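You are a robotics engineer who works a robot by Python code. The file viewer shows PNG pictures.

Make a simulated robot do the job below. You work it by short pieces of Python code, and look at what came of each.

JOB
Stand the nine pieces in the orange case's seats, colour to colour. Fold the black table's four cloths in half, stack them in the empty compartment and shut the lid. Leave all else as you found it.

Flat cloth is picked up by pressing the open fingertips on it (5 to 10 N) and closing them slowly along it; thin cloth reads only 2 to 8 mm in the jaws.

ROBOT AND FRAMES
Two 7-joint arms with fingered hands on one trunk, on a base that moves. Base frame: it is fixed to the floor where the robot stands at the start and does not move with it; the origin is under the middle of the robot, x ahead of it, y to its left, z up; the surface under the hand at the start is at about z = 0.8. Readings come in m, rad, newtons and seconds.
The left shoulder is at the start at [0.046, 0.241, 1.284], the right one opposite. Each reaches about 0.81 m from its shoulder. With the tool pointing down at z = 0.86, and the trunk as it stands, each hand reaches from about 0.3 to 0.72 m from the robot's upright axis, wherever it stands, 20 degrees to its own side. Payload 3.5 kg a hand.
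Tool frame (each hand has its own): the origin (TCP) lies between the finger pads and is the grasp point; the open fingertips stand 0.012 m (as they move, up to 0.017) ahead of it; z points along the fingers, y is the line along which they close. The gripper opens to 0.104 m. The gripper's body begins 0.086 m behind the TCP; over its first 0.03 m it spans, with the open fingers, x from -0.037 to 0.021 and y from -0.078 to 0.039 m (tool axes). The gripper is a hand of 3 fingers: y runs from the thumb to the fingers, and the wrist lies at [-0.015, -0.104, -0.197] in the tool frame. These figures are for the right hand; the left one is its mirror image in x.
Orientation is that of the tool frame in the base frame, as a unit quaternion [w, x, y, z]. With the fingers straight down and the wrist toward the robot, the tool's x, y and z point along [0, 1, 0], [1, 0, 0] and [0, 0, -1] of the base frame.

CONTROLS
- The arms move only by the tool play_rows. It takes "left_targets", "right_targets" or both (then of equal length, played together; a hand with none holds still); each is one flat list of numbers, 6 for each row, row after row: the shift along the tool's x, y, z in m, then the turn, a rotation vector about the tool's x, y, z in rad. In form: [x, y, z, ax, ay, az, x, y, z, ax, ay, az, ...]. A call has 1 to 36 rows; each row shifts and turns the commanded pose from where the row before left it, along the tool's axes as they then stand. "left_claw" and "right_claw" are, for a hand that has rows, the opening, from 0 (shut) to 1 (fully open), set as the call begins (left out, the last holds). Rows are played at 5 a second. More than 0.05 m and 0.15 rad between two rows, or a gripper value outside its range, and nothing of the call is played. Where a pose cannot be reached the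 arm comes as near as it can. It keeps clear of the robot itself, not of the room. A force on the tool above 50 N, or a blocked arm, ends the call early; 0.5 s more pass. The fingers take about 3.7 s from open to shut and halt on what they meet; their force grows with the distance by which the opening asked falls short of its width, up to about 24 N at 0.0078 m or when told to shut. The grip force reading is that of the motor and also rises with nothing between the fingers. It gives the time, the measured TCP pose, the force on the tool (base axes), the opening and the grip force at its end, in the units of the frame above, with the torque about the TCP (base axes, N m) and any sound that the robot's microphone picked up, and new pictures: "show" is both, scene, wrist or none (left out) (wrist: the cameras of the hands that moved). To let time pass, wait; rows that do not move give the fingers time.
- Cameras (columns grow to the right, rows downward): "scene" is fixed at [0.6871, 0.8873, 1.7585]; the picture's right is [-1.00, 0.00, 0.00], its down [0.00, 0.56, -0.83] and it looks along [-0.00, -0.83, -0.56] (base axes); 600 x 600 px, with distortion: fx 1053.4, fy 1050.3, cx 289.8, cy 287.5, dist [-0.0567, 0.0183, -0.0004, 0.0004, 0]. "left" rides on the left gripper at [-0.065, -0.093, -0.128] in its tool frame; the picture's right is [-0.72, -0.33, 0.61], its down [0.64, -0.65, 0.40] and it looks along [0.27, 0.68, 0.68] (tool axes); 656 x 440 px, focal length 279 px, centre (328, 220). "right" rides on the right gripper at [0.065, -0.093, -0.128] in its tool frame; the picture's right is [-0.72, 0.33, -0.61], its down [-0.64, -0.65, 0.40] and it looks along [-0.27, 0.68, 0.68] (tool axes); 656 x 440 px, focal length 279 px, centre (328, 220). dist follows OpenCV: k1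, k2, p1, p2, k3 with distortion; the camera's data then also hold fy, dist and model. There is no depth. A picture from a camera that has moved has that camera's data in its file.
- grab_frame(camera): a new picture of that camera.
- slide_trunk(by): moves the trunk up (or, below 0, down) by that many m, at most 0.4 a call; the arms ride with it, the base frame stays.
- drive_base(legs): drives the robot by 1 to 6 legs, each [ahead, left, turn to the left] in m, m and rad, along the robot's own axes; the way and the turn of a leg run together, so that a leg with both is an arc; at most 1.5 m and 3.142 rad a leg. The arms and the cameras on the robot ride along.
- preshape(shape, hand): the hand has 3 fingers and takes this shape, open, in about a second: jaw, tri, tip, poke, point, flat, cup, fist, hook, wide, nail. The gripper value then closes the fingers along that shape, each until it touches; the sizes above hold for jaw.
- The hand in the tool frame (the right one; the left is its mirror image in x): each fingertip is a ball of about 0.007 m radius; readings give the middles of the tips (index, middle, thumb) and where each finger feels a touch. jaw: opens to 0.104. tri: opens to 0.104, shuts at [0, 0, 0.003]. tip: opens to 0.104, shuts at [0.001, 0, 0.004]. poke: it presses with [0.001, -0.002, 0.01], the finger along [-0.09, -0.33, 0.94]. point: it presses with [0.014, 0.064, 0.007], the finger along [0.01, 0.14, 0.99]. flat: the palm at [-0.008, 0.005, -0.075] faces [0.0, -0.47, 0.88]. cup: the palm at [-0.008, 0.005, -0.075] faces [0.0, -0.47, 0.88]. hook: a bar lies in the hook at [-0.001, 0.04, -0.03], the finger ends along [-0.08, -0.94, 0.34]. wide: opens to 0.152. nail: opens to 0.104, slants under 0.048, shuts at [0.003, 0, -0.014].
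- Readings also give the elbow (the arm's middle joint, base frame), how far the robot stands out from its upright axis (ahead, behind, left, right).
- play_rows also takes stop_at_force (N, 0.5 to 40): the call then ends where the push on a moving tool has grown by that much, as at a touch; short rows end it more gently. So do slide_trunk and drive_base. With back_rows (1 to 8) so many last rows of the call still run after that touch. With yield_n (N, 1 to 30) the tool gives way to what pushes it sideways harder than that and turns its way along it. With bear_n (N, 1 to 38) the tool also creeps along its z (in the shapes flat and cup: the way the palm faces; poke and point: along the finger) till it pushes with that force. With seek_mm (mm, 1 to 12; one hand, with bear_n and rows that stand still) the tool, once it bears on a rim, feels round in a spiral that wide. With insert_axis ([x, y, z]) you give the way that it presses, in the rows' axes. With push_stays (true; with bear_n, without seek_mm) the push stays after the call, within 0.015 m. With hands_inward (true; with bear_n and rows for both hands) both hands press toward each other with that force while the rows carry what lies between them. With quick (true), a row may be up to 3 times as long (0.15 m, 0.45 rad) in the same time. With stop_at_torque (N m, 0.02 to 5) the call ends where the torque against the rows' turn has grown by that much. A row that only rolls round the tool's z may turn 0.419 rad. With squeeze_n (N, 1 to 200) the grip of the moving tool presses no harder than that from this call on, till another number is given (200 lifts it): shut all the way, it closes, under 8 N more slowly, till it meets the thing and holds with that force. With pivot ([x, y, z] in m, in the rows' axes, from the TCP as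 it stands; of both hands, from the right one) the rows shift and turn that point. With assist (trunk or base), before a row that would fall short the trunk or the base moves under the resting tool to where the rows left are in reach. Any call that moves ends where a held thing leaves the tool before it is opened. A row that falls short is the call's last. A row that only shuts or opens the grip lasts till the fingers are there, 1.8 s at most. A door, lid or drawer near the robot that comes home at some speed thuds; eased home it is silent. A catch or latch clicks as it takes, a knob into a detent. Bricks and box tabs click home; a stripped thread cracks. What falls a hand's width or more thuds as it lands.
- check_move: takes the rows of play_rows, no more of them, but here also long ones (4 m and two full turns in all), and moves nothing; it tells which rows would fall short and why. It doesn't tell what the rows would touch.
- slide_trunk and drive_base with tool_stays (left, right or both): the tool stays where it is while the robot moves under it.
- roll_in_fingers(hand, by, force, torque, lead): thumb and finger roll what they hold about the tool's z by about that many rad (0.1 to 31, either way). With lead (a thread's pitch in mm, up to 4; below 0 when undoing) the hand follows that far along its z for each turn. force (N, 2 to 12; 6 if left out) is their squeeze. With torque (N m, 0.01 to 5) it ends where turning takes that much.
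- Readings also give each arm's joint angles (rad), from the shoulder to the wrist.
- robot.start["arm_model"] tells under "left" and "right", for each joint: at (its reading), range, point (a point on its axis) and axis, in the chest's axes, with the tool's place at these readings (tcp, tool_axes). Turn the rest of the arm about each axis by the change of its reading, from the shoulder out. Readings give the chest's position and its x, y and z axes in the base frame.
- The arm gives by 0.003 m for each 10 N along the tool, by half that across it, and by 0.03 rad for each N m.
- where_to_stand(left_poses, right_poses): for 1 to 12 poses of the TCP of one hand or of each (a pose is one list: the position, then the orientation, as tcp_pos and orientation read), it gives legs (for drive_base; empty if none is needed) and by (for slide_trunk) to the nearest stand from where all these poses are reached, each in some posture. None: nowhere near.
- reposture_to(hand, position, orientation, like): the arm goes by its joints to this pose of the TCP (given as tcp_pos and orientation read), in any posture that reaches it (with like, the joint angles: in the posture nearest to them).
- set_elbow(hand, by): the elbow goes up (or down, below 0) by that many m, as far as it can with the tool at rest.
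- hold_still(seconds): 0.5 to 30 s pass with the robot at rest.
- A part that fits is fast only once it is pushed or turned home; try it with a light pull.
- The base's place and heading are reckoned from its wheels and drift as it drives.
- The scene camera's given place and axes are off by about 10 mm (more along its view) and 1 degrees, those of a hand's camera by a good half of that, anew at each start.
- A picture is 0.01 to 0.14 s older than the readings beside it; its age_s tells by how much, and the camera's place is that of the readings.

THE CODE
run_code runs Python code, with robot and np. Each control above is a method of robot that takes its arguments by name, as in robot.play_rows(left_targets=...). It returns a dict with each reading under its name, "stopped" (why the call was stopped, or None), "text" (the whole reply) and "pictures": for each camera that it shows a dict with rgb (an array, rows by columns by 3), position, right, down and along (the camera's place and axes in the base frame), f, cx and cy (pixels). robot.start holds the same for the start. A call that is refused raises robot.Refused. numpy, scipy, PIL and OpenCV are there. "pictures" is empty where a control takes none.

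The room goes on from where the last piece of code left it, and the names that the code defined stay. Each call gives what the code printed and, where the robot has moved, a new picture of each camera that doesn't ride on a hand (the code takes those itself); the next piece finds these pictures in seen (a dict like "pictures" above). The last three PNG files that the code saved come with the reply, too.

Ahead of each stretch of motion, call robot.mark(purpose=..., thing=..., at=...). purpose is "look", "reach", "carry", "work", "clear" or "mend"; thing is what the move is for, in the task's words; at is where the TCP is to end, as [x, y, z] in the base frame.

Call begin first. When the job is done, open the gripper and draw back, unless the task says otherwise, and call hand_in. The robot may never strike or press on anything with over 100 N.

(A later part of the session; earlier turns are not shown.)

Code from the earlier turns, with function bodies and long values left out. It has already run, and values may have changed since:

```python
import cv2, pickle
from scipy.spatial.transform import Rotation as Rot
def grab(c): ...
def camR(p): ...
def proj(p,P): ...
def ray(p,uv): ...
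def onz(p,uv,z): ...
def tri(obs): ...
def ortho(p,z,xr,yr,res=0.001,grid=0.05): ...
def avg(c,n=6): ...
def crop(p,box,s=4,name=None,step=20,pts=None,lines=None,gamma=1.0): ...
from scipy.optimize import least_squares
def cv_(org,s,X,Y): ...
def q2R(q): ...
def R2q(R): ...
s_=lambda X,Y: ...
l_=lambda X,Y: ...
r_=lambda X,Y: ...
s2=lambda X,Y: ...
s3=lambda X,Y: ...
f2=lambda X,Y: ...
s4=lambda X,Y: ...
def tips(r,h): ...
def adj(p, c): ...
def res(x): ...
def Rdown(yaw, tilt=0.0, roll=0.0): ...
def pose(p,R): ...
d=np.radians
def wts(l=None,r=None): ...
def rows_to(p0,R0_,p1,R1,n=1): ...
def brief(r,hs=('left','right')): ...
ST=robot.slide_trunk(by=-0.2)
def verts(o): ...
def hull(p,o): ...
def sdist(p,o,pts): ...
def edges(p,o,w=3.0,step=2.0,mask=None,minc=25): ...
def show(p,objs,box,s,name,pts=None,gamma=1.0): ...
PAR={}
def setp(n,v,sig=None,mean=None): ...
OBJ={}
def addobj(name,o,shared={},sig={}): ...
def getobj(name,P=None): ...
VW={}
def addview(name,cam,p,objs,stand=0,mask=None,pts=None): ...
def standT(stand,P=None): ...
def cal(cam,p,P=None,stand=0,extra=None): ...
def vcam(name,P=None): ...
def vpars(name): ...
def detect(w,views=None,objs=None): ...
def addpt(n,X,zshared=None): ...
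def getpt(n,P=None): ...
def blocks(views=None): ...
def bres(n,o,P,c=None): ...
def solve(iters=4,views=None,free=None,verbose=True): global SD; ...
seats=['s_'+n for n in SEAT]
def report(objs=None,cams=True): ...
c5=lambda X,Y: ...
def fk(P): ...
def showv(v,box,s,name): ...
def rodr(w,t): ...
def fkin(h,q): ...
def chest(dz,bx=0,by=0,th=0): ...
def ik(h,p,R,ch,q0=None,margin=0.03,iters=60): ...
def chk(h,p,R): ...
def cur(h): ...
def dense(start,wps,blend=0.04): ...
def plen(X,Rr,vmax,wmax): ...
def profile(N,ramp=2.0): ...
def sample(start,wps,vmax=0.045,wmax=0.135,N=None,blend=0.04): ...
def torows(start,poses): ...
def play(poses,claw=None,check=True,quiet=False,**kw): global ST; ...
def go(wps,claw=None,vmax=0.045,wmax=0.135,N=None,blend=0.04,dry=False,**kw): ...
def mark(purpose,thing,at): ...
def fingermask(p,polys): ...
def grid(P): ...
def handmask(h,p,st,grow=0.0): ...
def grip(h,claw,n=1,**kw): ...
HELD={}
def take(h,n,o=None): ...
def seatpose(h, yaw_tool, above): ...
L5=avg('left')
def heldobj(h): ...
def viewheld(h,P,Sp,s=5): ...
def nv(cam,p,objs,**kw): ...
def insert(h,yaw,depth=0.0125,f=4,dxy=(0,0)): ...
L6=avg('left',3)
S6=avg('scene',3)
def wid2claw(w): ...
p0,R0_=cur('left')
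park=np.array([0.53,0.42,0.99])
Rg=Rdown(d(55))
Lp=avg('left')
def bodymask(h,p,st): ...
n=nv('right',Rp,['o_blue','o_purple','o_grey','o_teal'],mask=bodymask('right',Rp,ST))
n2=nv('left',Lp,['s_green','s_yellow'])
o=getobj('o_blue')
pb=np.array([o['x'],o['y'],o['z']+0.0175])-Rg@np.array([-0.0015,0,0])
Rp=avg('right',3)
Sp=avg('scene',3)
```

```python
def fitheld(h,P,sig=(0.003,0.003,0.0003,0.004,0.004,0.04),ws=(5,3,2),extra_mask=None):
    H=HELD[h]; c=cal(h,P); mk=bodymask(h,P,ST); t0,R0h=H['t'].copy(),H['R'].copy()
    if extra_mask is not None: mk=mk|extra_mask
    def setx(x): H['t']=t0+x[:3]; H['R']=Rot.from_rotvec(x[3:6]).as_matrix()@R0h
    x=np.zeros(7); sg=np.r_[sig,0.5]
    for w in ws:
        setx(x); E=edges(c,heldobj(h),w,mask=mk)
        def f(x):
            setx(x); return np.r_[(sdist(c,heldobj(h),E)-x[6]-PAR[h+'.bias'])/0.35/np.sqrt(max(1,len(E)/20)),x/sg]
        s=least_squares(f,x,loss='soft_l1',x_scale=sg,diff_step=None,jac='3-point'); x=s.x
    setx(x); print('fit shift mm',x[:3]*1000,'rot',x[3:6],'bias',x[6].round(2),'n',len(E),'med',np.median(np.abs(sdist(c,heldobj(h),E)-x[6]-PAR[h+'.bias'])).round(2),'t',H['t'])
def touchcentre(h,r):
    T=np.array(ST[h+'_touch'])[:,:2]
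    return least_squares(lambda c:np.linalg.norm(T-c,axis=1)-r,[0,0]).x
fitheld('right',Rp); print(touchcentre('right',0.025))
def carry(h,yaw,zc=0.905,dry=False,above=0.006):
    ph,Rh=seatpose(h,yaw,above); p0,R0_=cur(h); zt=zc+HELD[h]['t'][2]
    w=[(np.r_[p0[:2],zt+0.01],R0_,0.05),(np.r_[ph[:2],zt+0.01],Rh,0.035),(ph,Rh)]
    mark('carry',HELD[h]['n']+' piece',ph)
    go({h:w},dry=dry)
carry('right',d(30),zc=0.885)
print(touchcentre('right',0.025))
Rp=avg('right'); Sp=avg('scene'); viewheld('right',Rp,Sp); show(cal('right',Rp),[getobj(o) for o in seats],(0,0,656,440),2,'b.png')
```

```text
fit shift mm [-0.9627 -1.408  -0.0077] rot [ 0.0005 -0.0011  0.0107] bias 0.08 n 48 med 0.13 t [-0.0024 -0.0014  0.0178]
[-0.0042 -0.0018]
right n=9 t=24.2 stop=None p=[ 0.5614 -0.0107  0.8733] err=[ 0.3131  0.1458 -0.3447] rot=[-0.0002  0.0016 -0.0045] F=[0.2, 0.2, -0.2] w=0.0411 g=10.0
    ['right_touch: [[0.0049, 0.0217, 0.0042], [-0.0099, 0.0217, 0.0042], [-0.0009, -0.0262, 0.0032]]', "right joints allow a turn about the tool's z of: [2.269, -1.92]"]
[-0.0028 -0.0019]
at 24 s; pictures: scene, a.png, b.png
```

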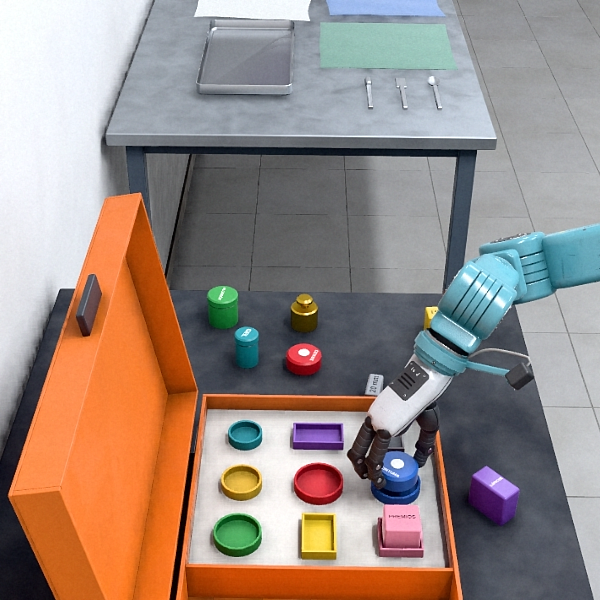

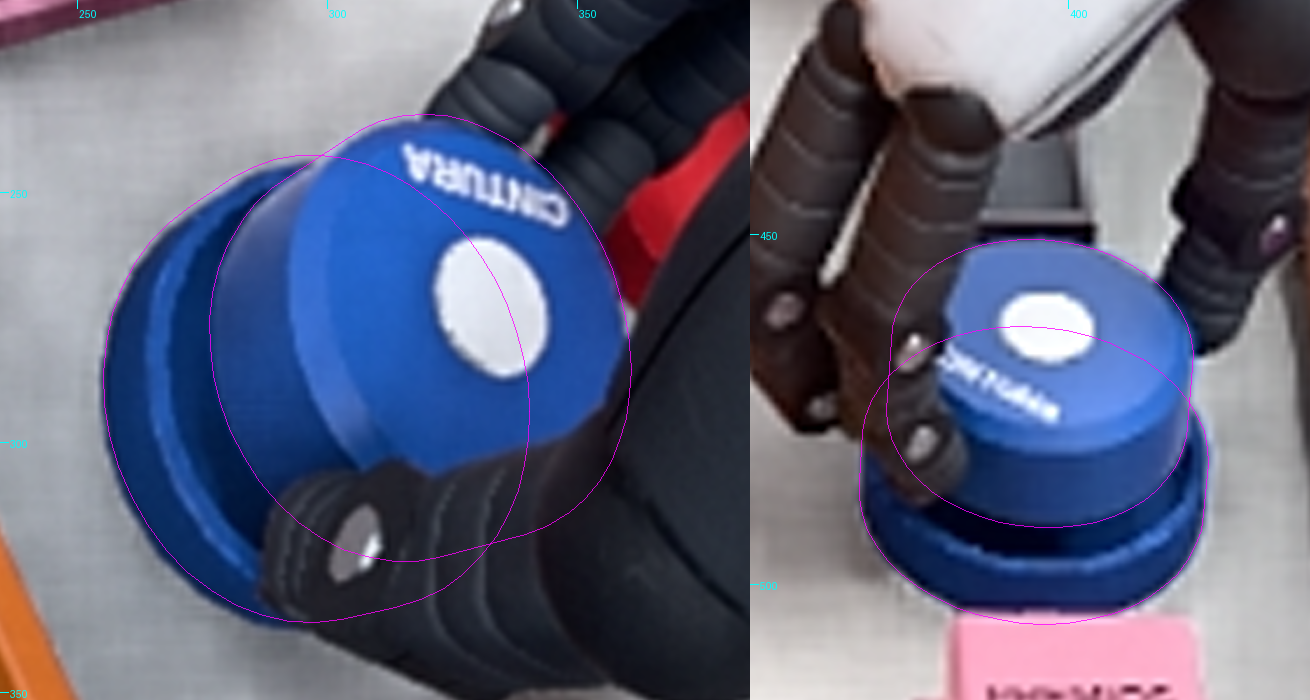

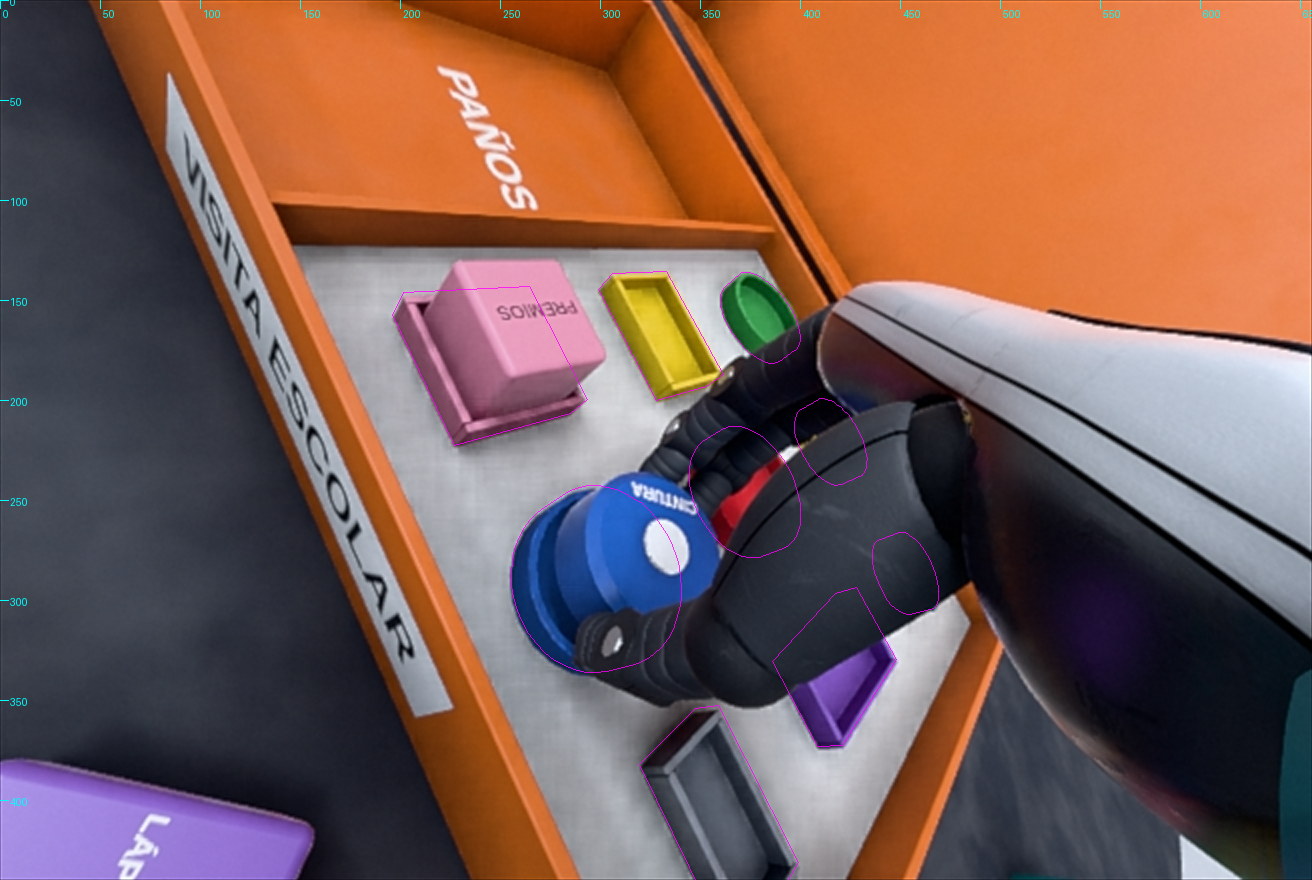

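```python
def heldmask(h,P,grow=4):
    m=np.zeros(P['rgb'].shape[:2],np.uint8); cv2.fillPoly(m,[hull(cal(h,P),heldobj(h))[0].astype(np.int32)],1)
    c=cal(h,P); p,R=cur(h)
    for T in np.array(ST[h+'_fingertips'])[:2]:
        for t in np.linspace(0,1,10):
            X=p+R@(T*(1-t)+t*np.array([T[0]*2,0.035,-0.07])); uv=proj(c,X)[0]; cv2.circle(m,(int(uv[0]),int(uv[1])),22,1,-1)
    return cv2.dilate(m,np.ones((2*grow+1,2*grow+1)))>0
def refine(h,P,objs,held=True):
    mk=bodymask(h,P,ST)
    if held: mk=mk|heldmask(h,P)
    n=nv(h,P,objs,mask=mk)
    for w in (3,2): detect(w,[n]); solve(2,verbose=False)
    print('view corr',np.array([PAR[f'v{n}.{i}'] for i in range(6)]),{o:(len(E),round(float(np.median(np.abs(sdist(vcam(n),getobj(o),E)-PAR[h+'.bias']))),2)) for o,E in VW[n]['E'].items() if len(E)})
    return n
refine('right',Rp,['s_blue','s_yellow','s_purple','s_green']); report(['s_blue'])
insert('right',d(30),depth=0.0095,f=3.5)
Rp=avg('right',3); Sp=avg('scene',3); viewheld('right',Rp,Sp)
```

```text
view corr [-0.0006 -0.0001  0.0007  0.0001 -0.0005  0.0006] {'s_blue': (36, 0.13), 's_yellow': (67, 0.09), 's_purple': (36, 0.08), 's_green': (30, 0.1)}
scene [-0.0098 -0.0017 -0.0042 -0.0008  0.005   0.0052] sd [0.0007 0.001  0.0008 0.0011 0.0008 0.0012] -0.11
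left [-0.0116 -0.0095 -0.0023 -0.0021  0.0024 -0.0035] sd [0.001  0.001  0.001  0.0007 0.0005 0.0005] -0.55
right [-0.0023  0.0045  0.0094 -0.0008  0.0021  0.002 ] sd [0.0011 0.001  0.001  0.0005 0.0007 0.0005] -0.24
s_blue x=0.5610 y=-0.0137 z=0.8378 h=0.0121 r=0.0294 sd [0.0003 0.0005 0.0007] S0:75/0.11 L0:82/0.13 R0:81/0.11 L1:58/0.09 R1:90/0.08 L9x:90/0.11 R12x:36/0.13
correction mm [-0.3599 -0.2631 -1.6123]
right n=5 t=25.9 stop=stopped in row 5 (right hand): the force on the tool changed by as much as was asked; the commanded pose now lies on the row's line, as far along as the tool got p=[ 0.5616 -0.0111  0.8625] err=[ 0.5599 -0.1369  4.3123] rot=[ 0.0022 -0.0021 -0.0045] F=[0.0, -0.1, 1.2] w=0.0415 g=9.9
    ['right_touch: [[0.0049, 0.0222, 0.0043], [-0.0106, 0.0224, 0.0053], [-0.0007, -0.0265, 0.0036]]', "right joints allow a turn about the tool's z of: [2.443, -2.094]", "stopped in row 5 (right hand): the force on the tool changed by as much as was asked; the commanded pose now lies on the row's line, as far along as the tool got"]
bottom under rim mm 5.2 off [ 0.5858 -0.097 ] [[0.0049, 0.0222, 0.0043], [-0.0106, 0.0224, 0.0053], [-0.0007, -0.0265, 0.0036]]
at 26 s; pictures: scene, a.png
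```

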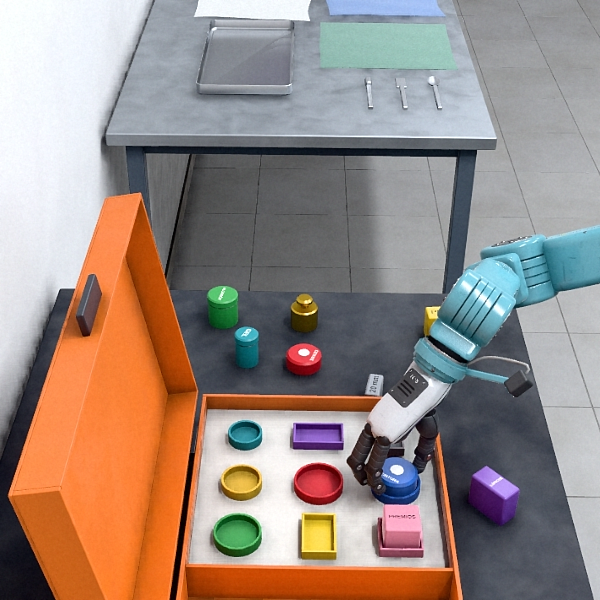

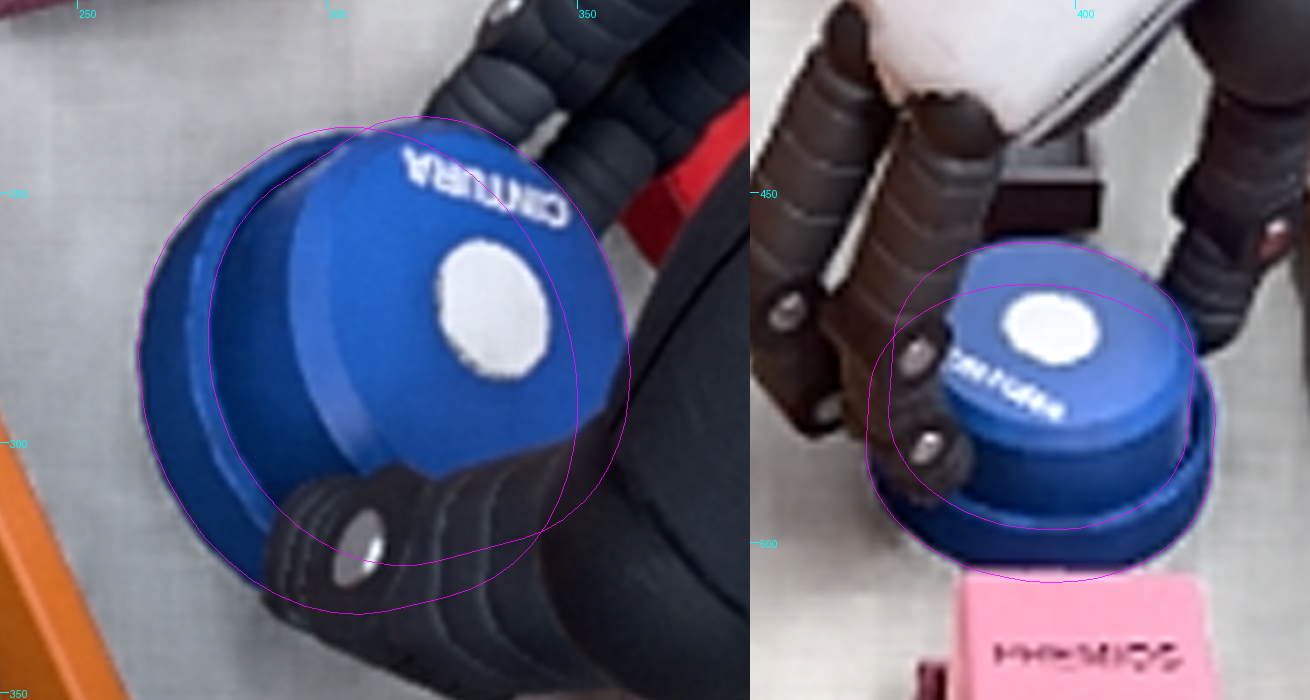

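```python
def release(h,w,nxt):
    mark('clear',HELD[h]['n']+' piece',cur(h)[0]+[0,0,0.05])
    grip(h,wid2claw(w)); HELD.pop(h)
def reach(h,n,yaw,zg,w,zc=0.91,xoff=-0.0015,stop=0.0,yoff=-0.0012):
    o=getobj('o_'+n); Rg=Rdown(yaw); sx=1 if h=='right' else -1
    pg=np.array([o['x'],o['y'],o['z']+zg])-Rg@np.array([xoff*sx,yoff,0]); p0,R0_=cur(h)
    mark('reach',n+' piece',pg)
    top=o['z']+o['h']+0.02
    w_=[(np.r_[p0[:2],zc+0.01],R0_,0.03),(np.r_[pg[:2],max(zc,top+0.03)],Rg,0.03),(pg+[0,0,stop],Rg)]
    return w_,pg,Rg
release('right',0.058,None)
o=getobj('o_purple')
w,pg,Rg=reach('right','purple',o['yaw']+np.pi/2,0.035,0.047,zc=0.90)
go({'right':w},claw={'right':wid2claw(0.052)},vmax=0.035)
Rp=avg('right',4); Sp=avg('scene',3)
show(cal('right',Rp),[getobj(o) for o in OBJ],(0,0,656,440),2,'a.png')
```

```text
right n=1 t=27.1 stop=None p=[ 0.5616 -0.0111  0.862 ] err=[ 0.   0.  -0.5] rot=[-0.0017  0.001   0.    ] F=[0.0, -0.1, -0.1] w=0.0573 g=0.0
    ['left_mean force: [0.19, 0.27, -0.19]', 'right_mean force: [-0.03, -0.09, 0.45]', "right joints allow a turn about the tool's z of: [2.443, -2.094]"]
right n=8 t=29.2 stop=None p=[ 0.4405 -0.0142  0.8354] err=[-0.2558 -1.0752  0.3538] rot=[0.0008 0.0018 0.0036] F=[0.0, 0.4, 0.4] w=0.0502 g=0.0
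    ["right joints allow a turn about the tool's z of: [1.92, -3.84]"]
at 29 s; pictures: scene, a.png
```

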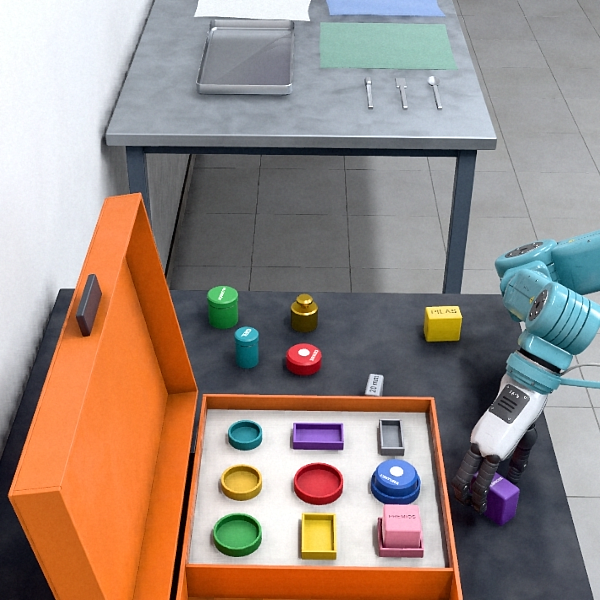

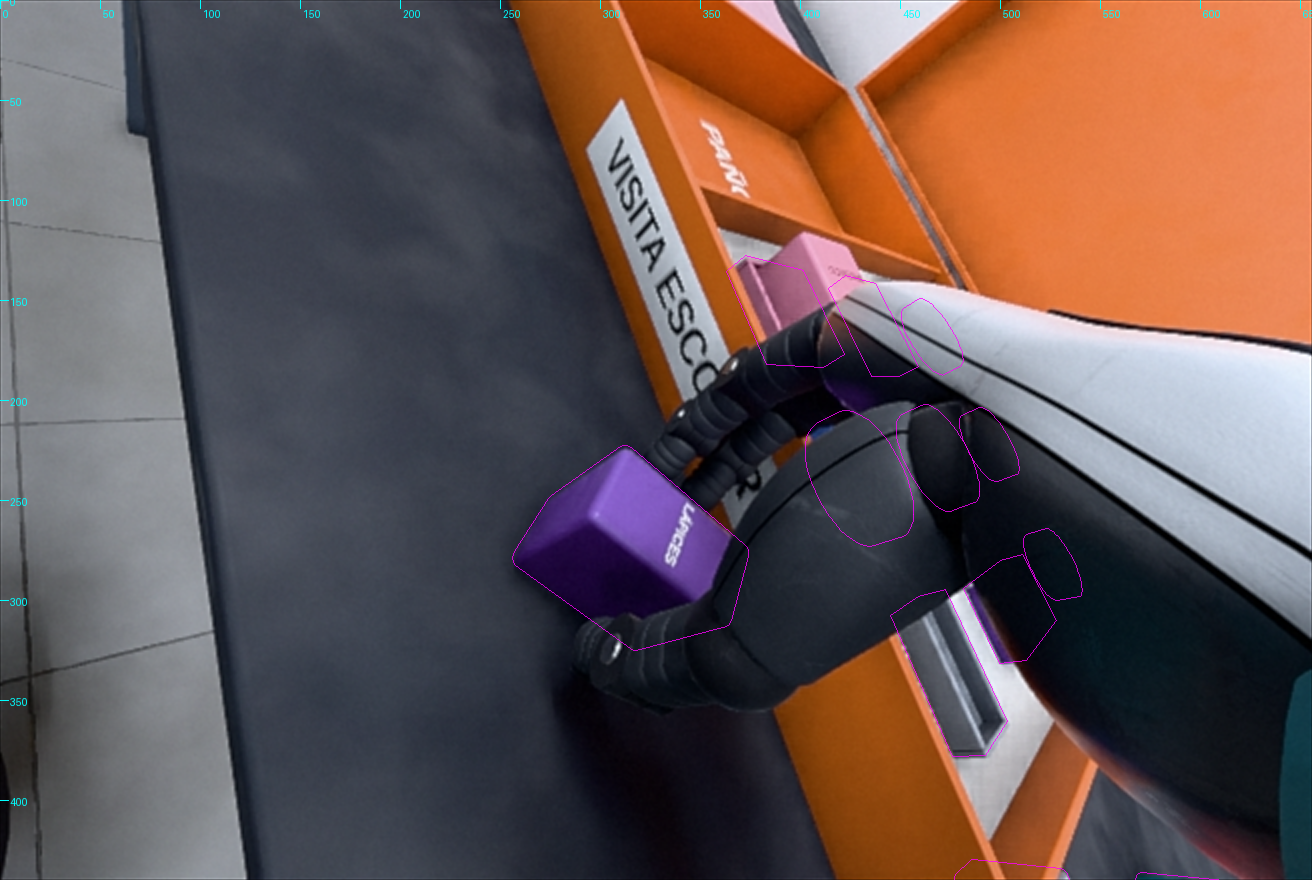

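```python
refine('right',Rp,['o_purple'],held=False)
grip('right',0.0,squeeze_n=12); take('right','purple')
Rp=avg('right',4); fitheld('right',Rp)
carry('right',d(89),zc=0.885,dry=True)
carry('right',d(89),zc=0.885)
Rp=avg('right'); Sp=avg('scene'); viewheld('right',Rp,Sp); show(cal('right',Rp),[getobj(o) for o in seats],(0,0,656,440),2,'b.png')
```

```text
view corr [ 0.0002  0.     -0.0001 -0.0001 -0.0003  0.    ] {'o_purple': (52, 0.13)}
right n=1 t=31.0 stop=None p=[ 0.4404 -0.0142  0.8352] err=[-0.1  0.  -0.2] rot=[ 0.0027  0.001  -0.    ] F=[0.1, 0.5, 0.0] w=0.0239 g=12.1
    ['left_mean force: [0.21, 0.26, -0.4]', 'right_mean force: [0.12, 0.45, 0.3]', 'right_touch: [[0.0059, 0.0133, 0.0039], [-0.0111, 0.0126, 0.0044], [-0.0009, -0.0158, 0.0029]]', "right joints allow a turn about the tool's z of: [1.92, -3.84]"]
held offset [-0.0011 -0.0003  0.0351] touch [[0.0059, 0.0133, 0.0039], [-0.0111, 0.0126, 0.0044], [-0.0009, -0.0158, 0.0029]]
fit shift mm [-0.1043 -0.9432  0.0377] rot [-0.0014  0.0092  0.0149] bias -0.03 n 50 med 0.13 t [-0.0012 -0.0012  0.0352]
11 every row is in reach
right fingertips at the last pose, as now bent (base frame): [[0.645, -0.08, 0.888], [0.662, -0.079, 0.889], [0.651, -0.118, 0.89]]
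right n=11 t=33.6 stop=None p=[ 0.6501 -0.097   0.8927] err=[-0.296   0.0099  1.5809] rot=[-0.0047 -0.0033  0.0056] F=[0.3, -0.2, -0.1] w=0.0232 g=12.2
    ['right_touch: [[0.0064, 0.0121, 0.0044], [-0.0108, 0.0115, 0.004], [0.0011, -0.0162, 0.0033]]', "right joints allow a turn about the tool's z of: [3.142, -0.175]"]
at 34 s; pictures: scene, a.png, b.png
```

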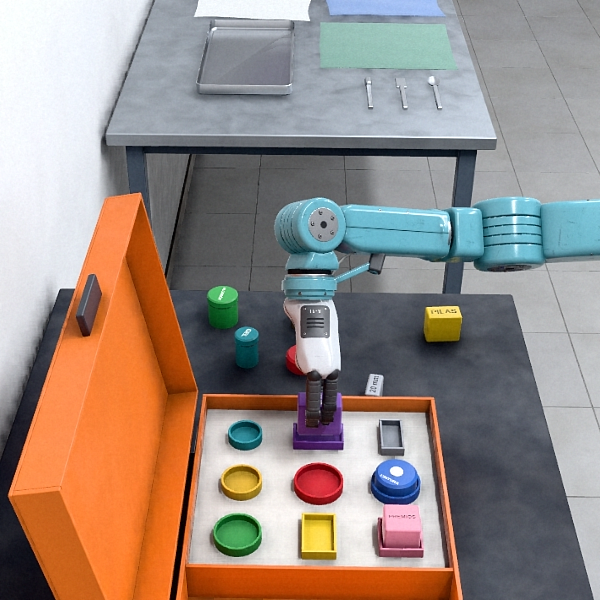

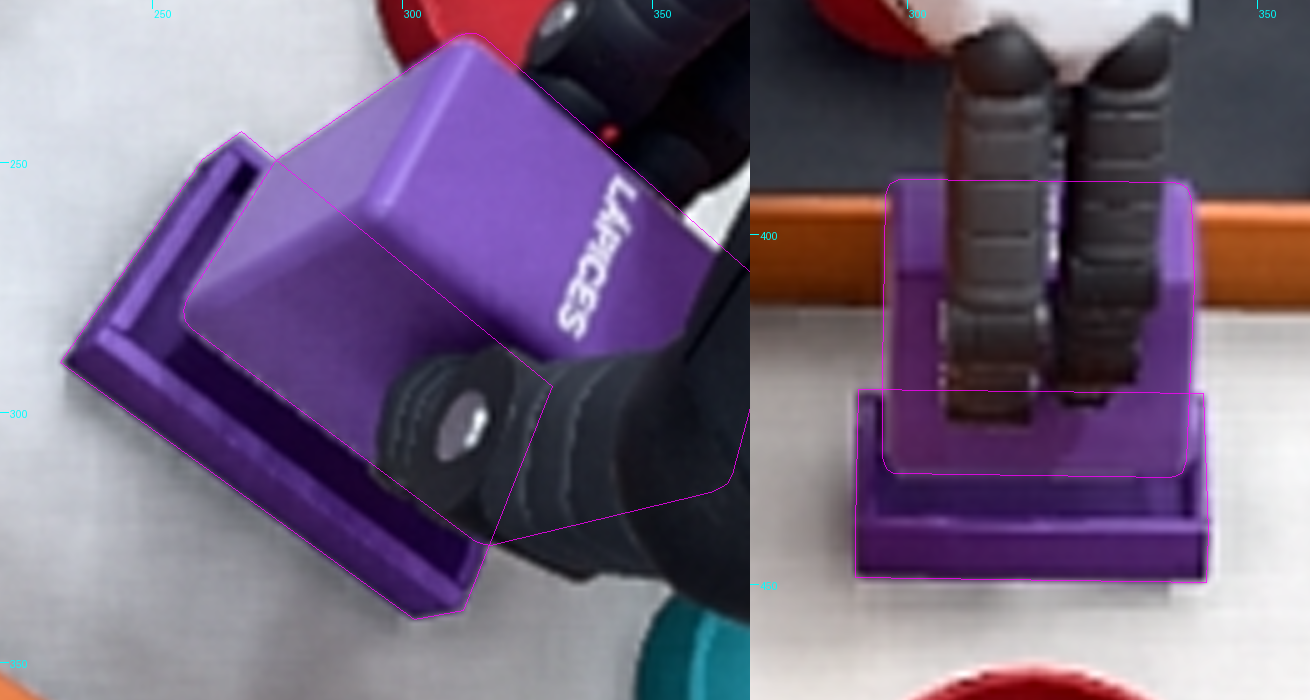

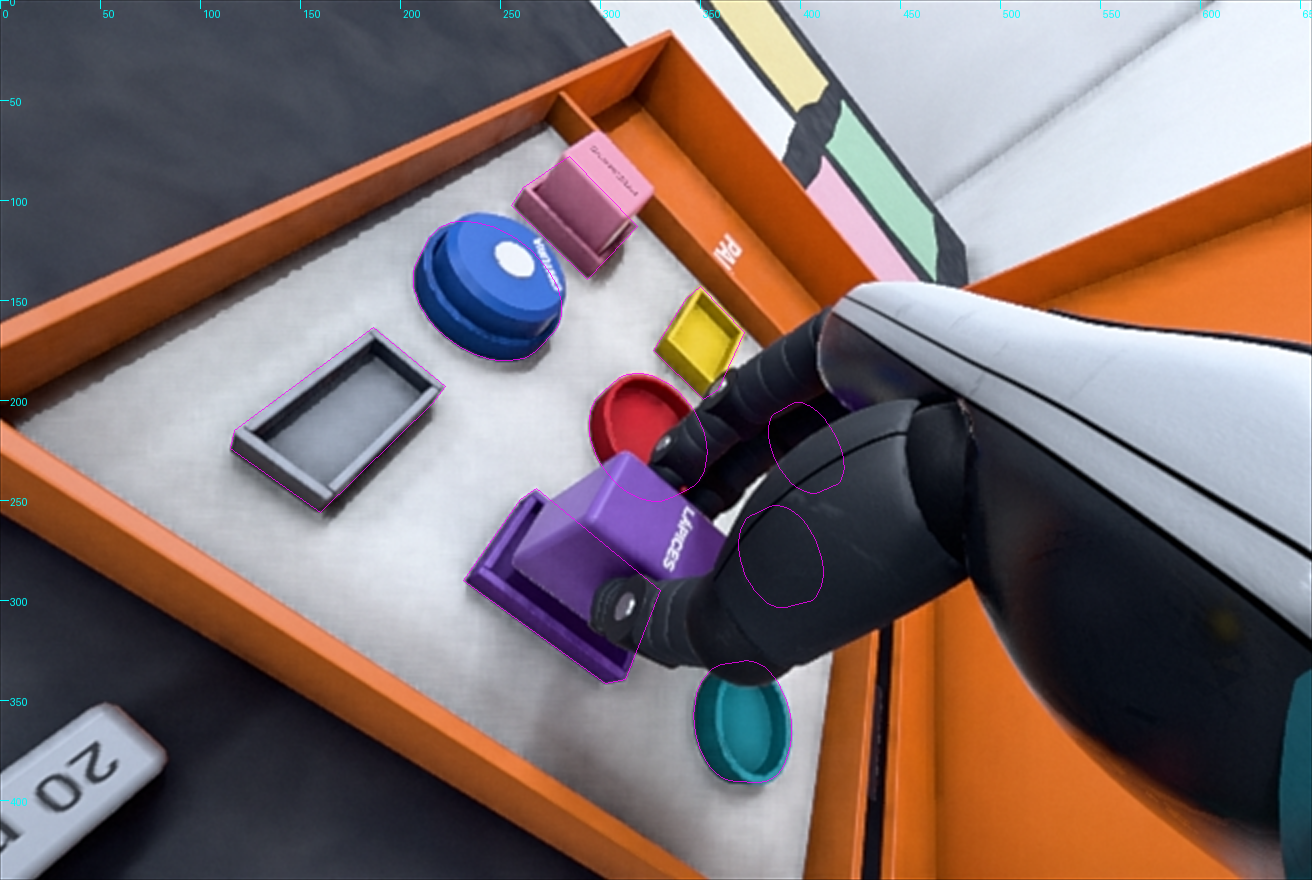

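```python
refine('right',Rp,['s_purple','s_yellow','s_red','s_teal'])
fitheld('right',Rp,sig=(0.001,0.001,0.0003,0.004,0.004,0.02),ws=(2.5,2))
insert('right',d(89),depth=0.011,f=3.5,dxy=(0.0003,0))
Rp=avg('right',3); Sp=avg('scene',3); viewheld('right',Rp,Sp)
```

```text
view corr [ 0.0008  0.0003 -0.0002 -0.      0.0001  0.0003] {'s_purple': (53, 0.09), 's_yellow': (47, 0.24), 's_red': (36, 0.11), 's_teal': (72, 0.14)}
fit shift mm [ 0.4589 -0.7633  0.0883] rot [-0.0007  0.0016 -0.0104] bias -0.25 n 41 med 0.21 t [-0.0007 -0.002   0.0353]
correction mm [ 1.0646  0.5276 -3.8304]
right n=5 t=35.5 stop=stopped in row 5 (right hand): the force on the tool changed by as much as was asked; the commanded pose now lies on the row's line, as far along as the tool got p=[ 0.6514 -0.0958  0.8767] err=[0.2354 0.6724 2.8304] rot=[-0.002  -0.0017 -0.0058] F=[0.1, 0.2, 1.4] w=0.0232 g=11.7
    ['right_touch: [[0.0058, 0.012, 0.004], [-0.0095, 0.0125, 0.0038], [0.0017, -0.0162, 0.0035]]', "right joints allow a turn about the tool's z of: [2.967, -0.175]", "stopped in row 5 (right hand): the force on the tool changed by as much as was asked; the commanded pose now lies on the row's line, as far along as the tool got"]
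bottom under rim mm 8.2 off [0.5846 0.5963] [[0.0058, 0.012, 0.004], [-0.0095, 0.0125, 0.0038], [0.0017, -0.0162, 0.0035]]
at 35 s; pictures: scene, a.png
```

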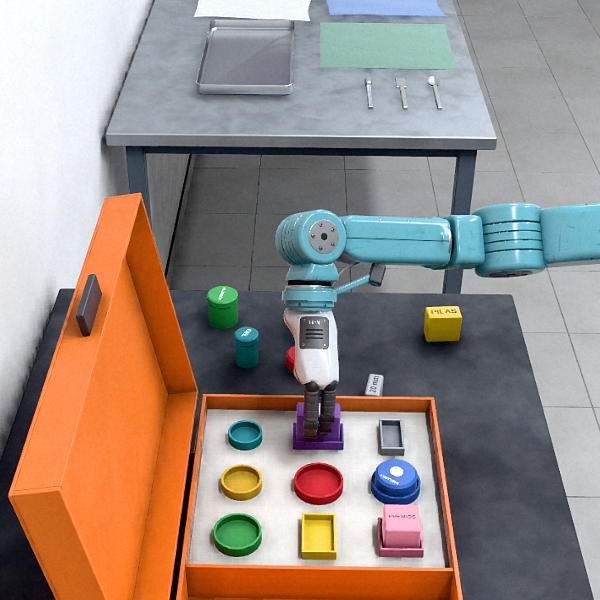

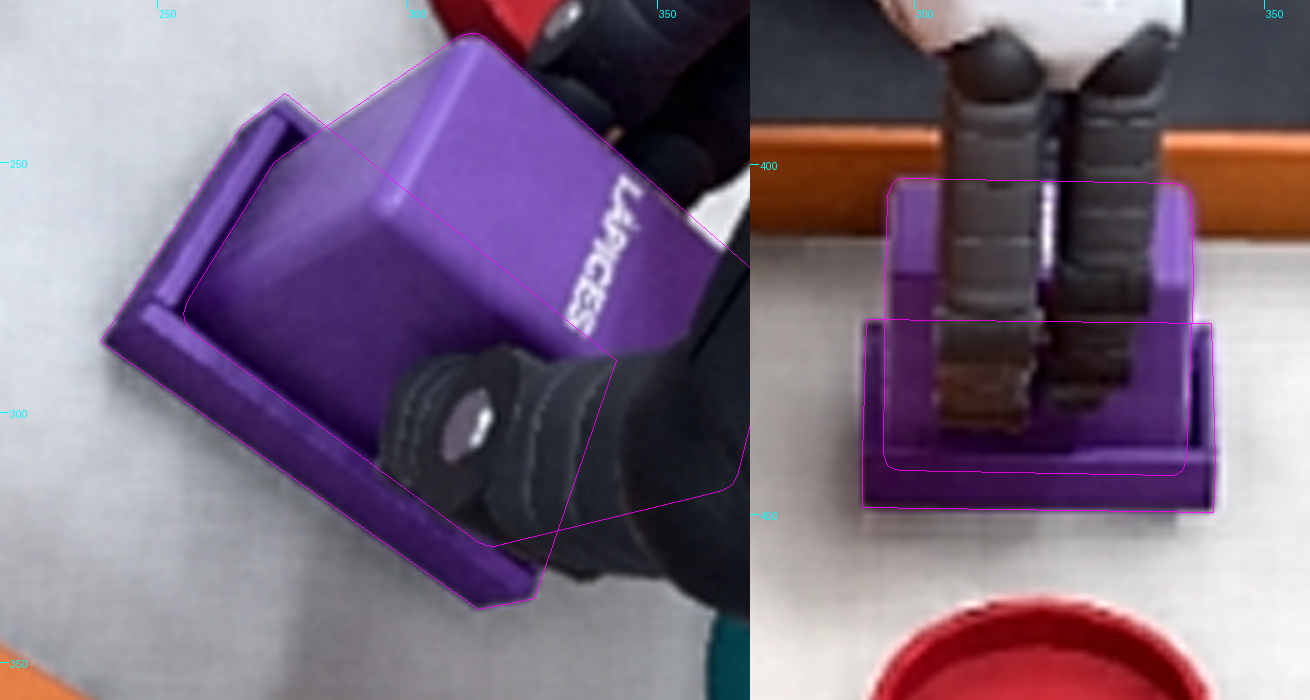

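```python
release('right',0.040,None)
o=getobj('o_yellow')
w,pg,Rg=reach('right','yellow',o['yaw']+np.pi/2,0.033,0.05,zc=0.925)
w[1]=(np.r_[pg[:2],0.90],Rg,0.03)
go({'right':w},claw={'right':wid2claw(0.052)},vmax=0.04)
Rp=avg('right',4)
show(cal('right',Rp),[getobj(o) for o in OBJ],(0,0,656,440),2,'a.png')
```

```text
right n=1 t=36.7 stop=None p=[ 0.6514 -0.0957  0.8763] err=[ 0.   0.1 -0.4] rot=[ 0.002 -0.     0.   ] F=[0.2, 0.5, 0.1] w=0.0379 g=0.0
    ['left_mean force: [0.36, 0.39, -0.07]', 'right_mean force: [0.19, 0.28, 0.63]', "right joints allow a turn about the tool's z of: [2.967, -0.175]"]
right n=13 t=39.8 stop=None p=[ 0.4615 -0.3664  0.8327] err=[ 1.2762 -0.58    0.0785] rot=[-0.      0.002   0.0023] F=[0.0, 0.3, 0.5] w=0.0488 g=0.0
    ["right joints allow a turn about the tool's z of: [2.618, -2.094]"]
at 40 s; pictures: scene, a.png
```

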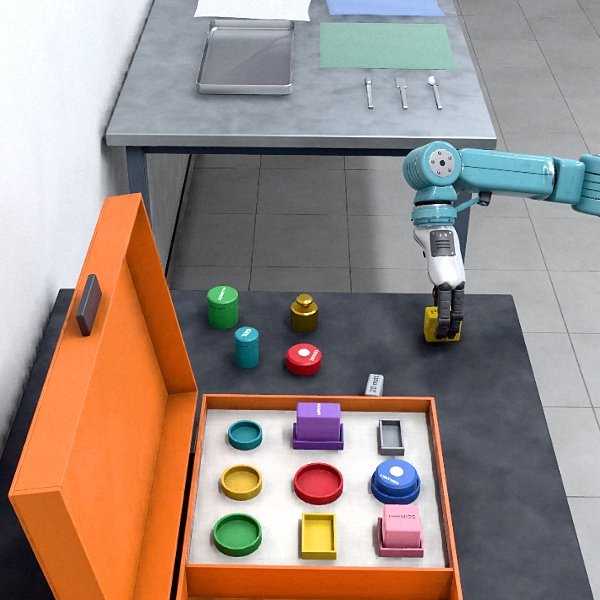

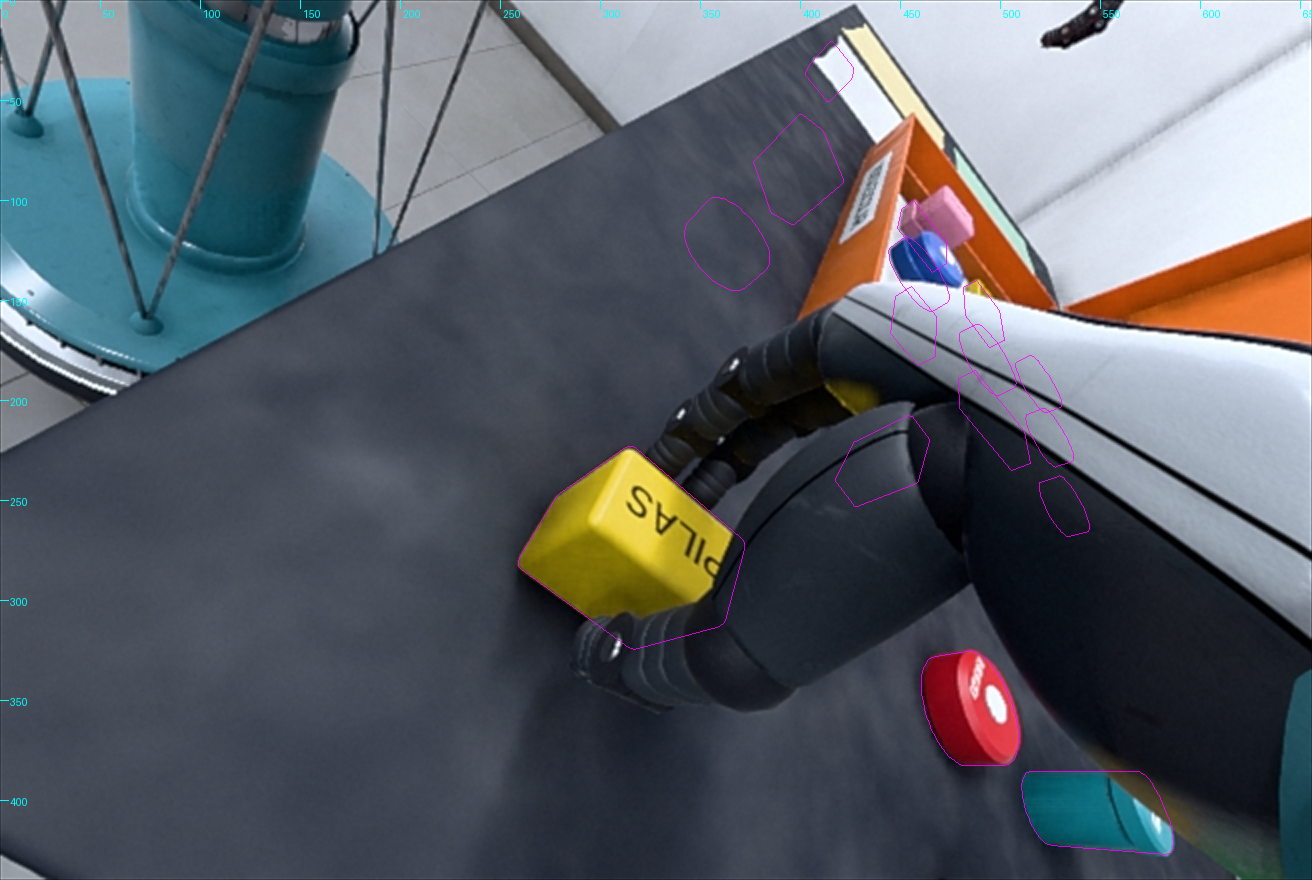

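```python
Rbase=Rp
refine('right',Rp,['o_yellow','o_red','o_teal'],held=False)
grip('right',0.0,squeeze_n=12); take('right','yellow')
Rp=avg('right',4); fitheld('right',Rp)
carry('right',d(-1),zc=0.90)
Rp=avg('right'); Sp=avg('scene')
refine('right',Rp,['s_yellow','s_green','s_gold'])
fitheld('right',Rp,sig=(0.001,0.001,0.0003,0.004,0.004,0.02),ws=(2.5,2))
viewheld('right',Rp,Sp); show(cal('right',Rp),[getobj(o) for o in seats],(0,0,656,440),2,'b.png')
```

```text
view corr [-0.001  -0.0001 -0.     -0.0001  0.      0.0002] {'o_yellow': (52, 0.15), 'o_red': (57, 0.38), 'o_teal': (55, 0.38)}
right n=1 t=41.4 stop=None p=[ 0.4615 -0.3666  0.8324] err=[ 0.  -0.2 -0.3] rot=[0. 0. 0.] F=[0.0, 0.2, 0.6] w=0.0264 g=12.1
    ['left_mean force: [0.01, 0.44, -0.04]', 'right_mean force: [-0.01, 0.26, 0.4]', 'right_touch: [[0.0062, 0.0143, 0.0036], [-0.011, 0.0141, 0.0036], [0.0007, -0.0156, 0.0029]]', "right joints allow a turn about the tool's z of: [2.618, -2.094]"]
held offset [-0.0003 -0.0007  0.0327] touch [[0.0062, 0.0143, 0.0036], [-0.011, 0.0141, 0.0036], [0.0007, -0.0156, 0.0029]]
fit shift mm [-0.1068 -0.3985  0.0176] rot [-0.0007  0.0035  0.0056] bias 0.03 n 53 med 0.18 t [-0.0004 -0.0011  0.0327]
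right n=17 t=45.3 stop=None p=[0.655  0.0685 0.8887] err=[-0.733   0.4295  0.2228] rot=[-0.0013 -0.0007  0.0048] F=[-0.1, 0.5, -0.8] w=0.0254 g=11.9
    ['right_touch: [[0.0055, 0.0138, 0.0033], [-0.0121, 0.0138, 0.0042], [-0.0005, -0.0157, 0.0026]]', "right joints allow a turn about the tool's z of: [0.524, -1.396]"]
view corr [ 0.0001 -0.0002  0.0003 -0.0002 -0.0004  0.0003] {'s_yellow': (52, 0.09), 's_green': (37, 0.1)}
fit shift mm [-0.0125  0.385   0.0262] rot [-0.0009  0.0032 -0.0055] bias -0.42 n 51 med 0.23 t [-0.0004 -0.0008  0.0328]
at 45 s; pictures: scene, a.png, b.png
```

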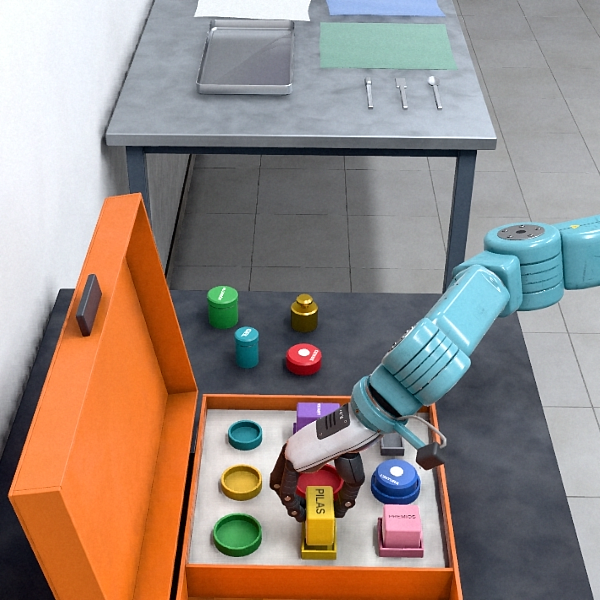

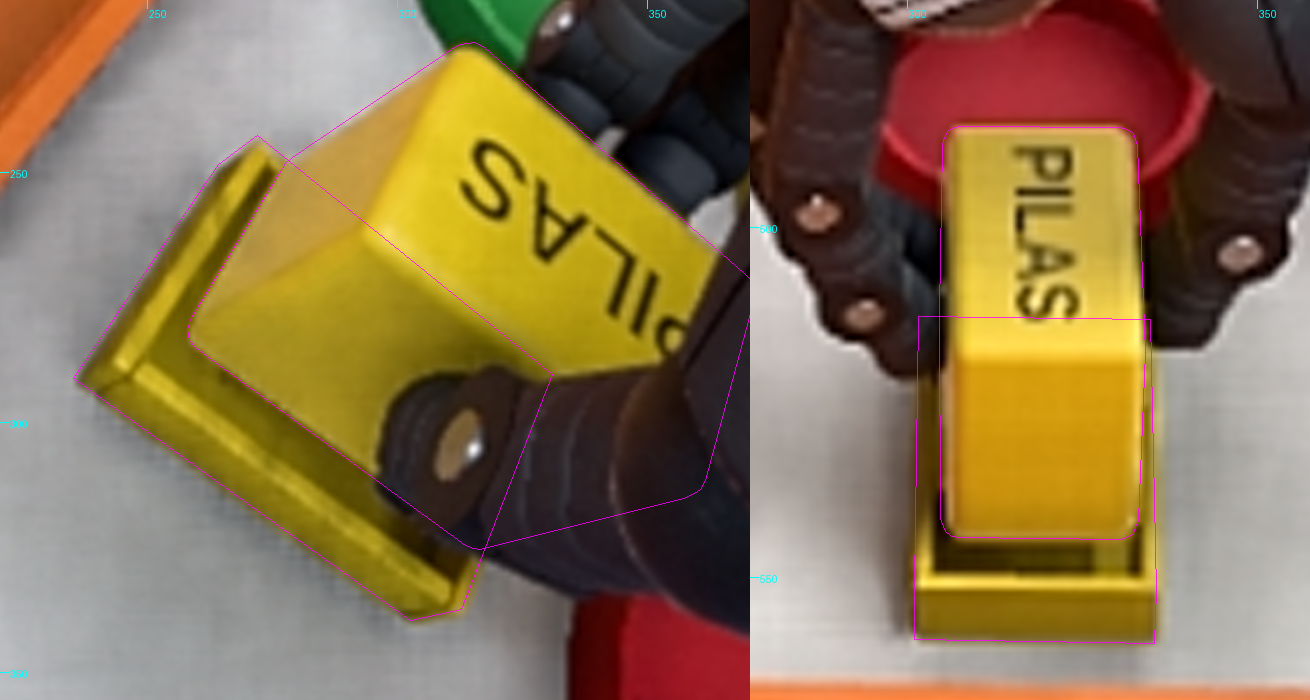

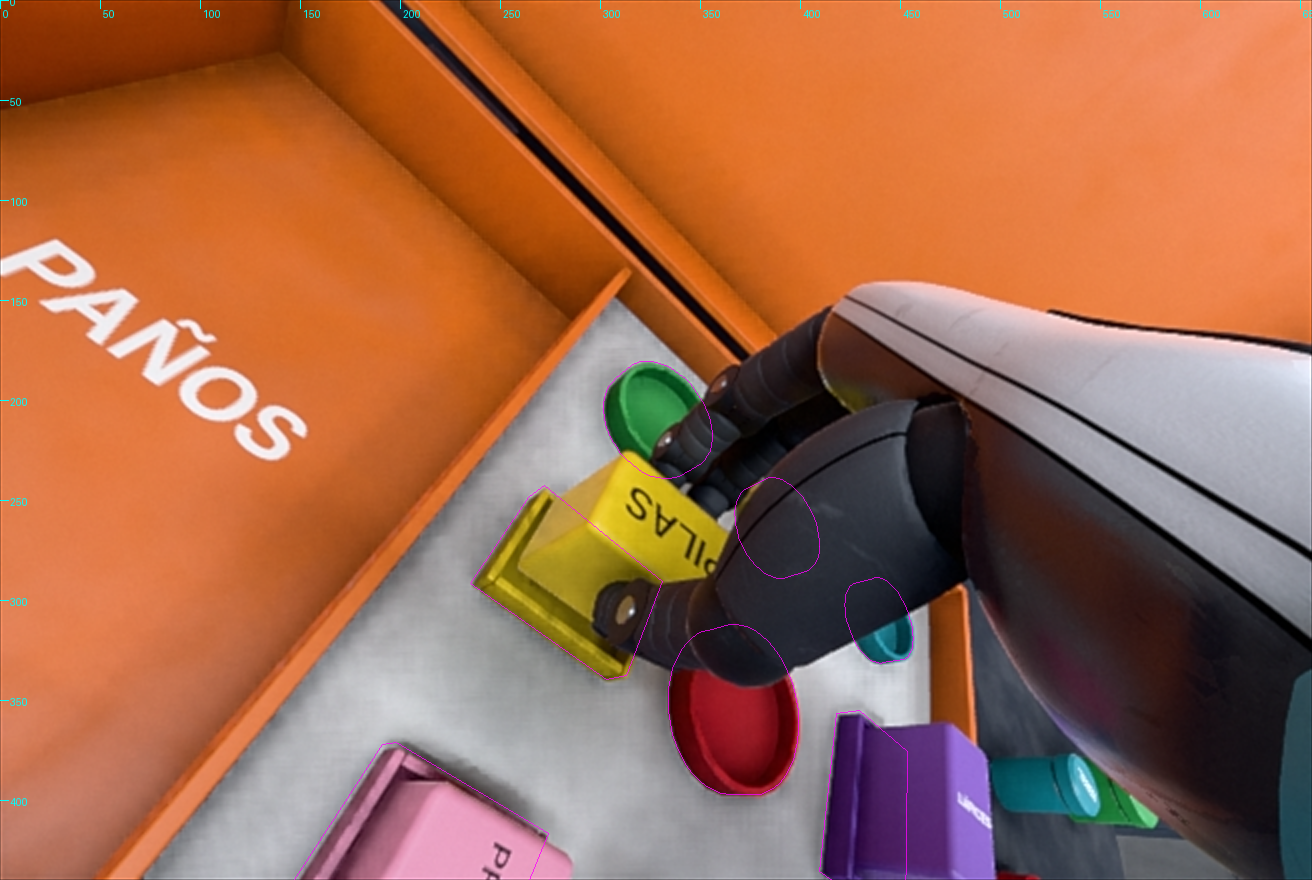

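```python
def depth(h):
    p,R=cur(h); b=p+R@HELD[h]['t']; s=getobj('s_'+HELD[h]['n']); return s['z']+s['h']-b[2]
insert('right',d(-1),depth=0.011,f=3.5)
assert depth('right')>0.007
release('right',0.042,None)
o=getobj('o_grey')
w,pg,Rg=reach('right','grey',o['yaw'],0.031,0.04,zc=0.925)
go({'right':w},claw={'right':wid2claw(0.042)},vmax=0.04)
Rp=avg('right',4)
show(cal('right',Rp),[getobj(o) for o in OBJ],(0,0,656,440),2,'a.png')
```

```text
correction mm [ 0.2324 -0.3081 -2.0797]
right n=5 t=47.0 stop=stopped in row 5 (right hand): the force on the tool changed by as much as was asked; the commanded pose now lies on the row's line, as far along as the tool got p=[0.6555 0.0678 0.8742] err=[ 0.2676 -0.3919  2.5797] rot=[ 0.0047 -0.0016 -0.0024] F=[0.1, 0.3, 1.0] w=0.0254 g=12.5
    ['right_touch: [[0.0066, 0.0144, 0.0048], [-0.0117, 0.0145, 0.0037], [-0.0004, -0.0153, 0.0026]]', "right joints allow a turn about the tool's z of: [0.524, -1.396]", "stopped in row 5 (right hand): the force on the tool changed by as much as was asked; the commanded pose now lies on the row's line, as far along as the tool got"]
bottom under rim mm 8.4 off [ 0.318 -0.235] [[0.0066, 0.0144, 0.0048], [-0.0117, 0.0145, 0.0037], [-0.0004, -0.0153, 0.0026]]
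right n=1 t=48.4 stop=None p=[0.6555 0.0679 0.874 ] err=[ 0.   0.1 -0.2] rot=[0. 0. 0.] F=[0.0, 0.4, 0.4] w=0.039 g=0.1
    ['left_mean force: [0.12, 0.53, -0.01]', 'right_mean force: [0.07, 0.34, 0.64]', "right joints allow a turn about the tool's z of: [0.524, -1.396]"]
right n=13 t=51.5 stop=None p=[ 0.5749 -0.2059  0.8319] err=[-0.3358 -0.302   1.1099] rot=[-0.0016 -0.0013 -0.    ] F=[0.1, 0.4, 0.1] w=0.0391 g=0.0
    ["right joints allow a turn about the tool's z of: [2.094, -3.665]"]
at 51 s; pictures: scene, a.png
```

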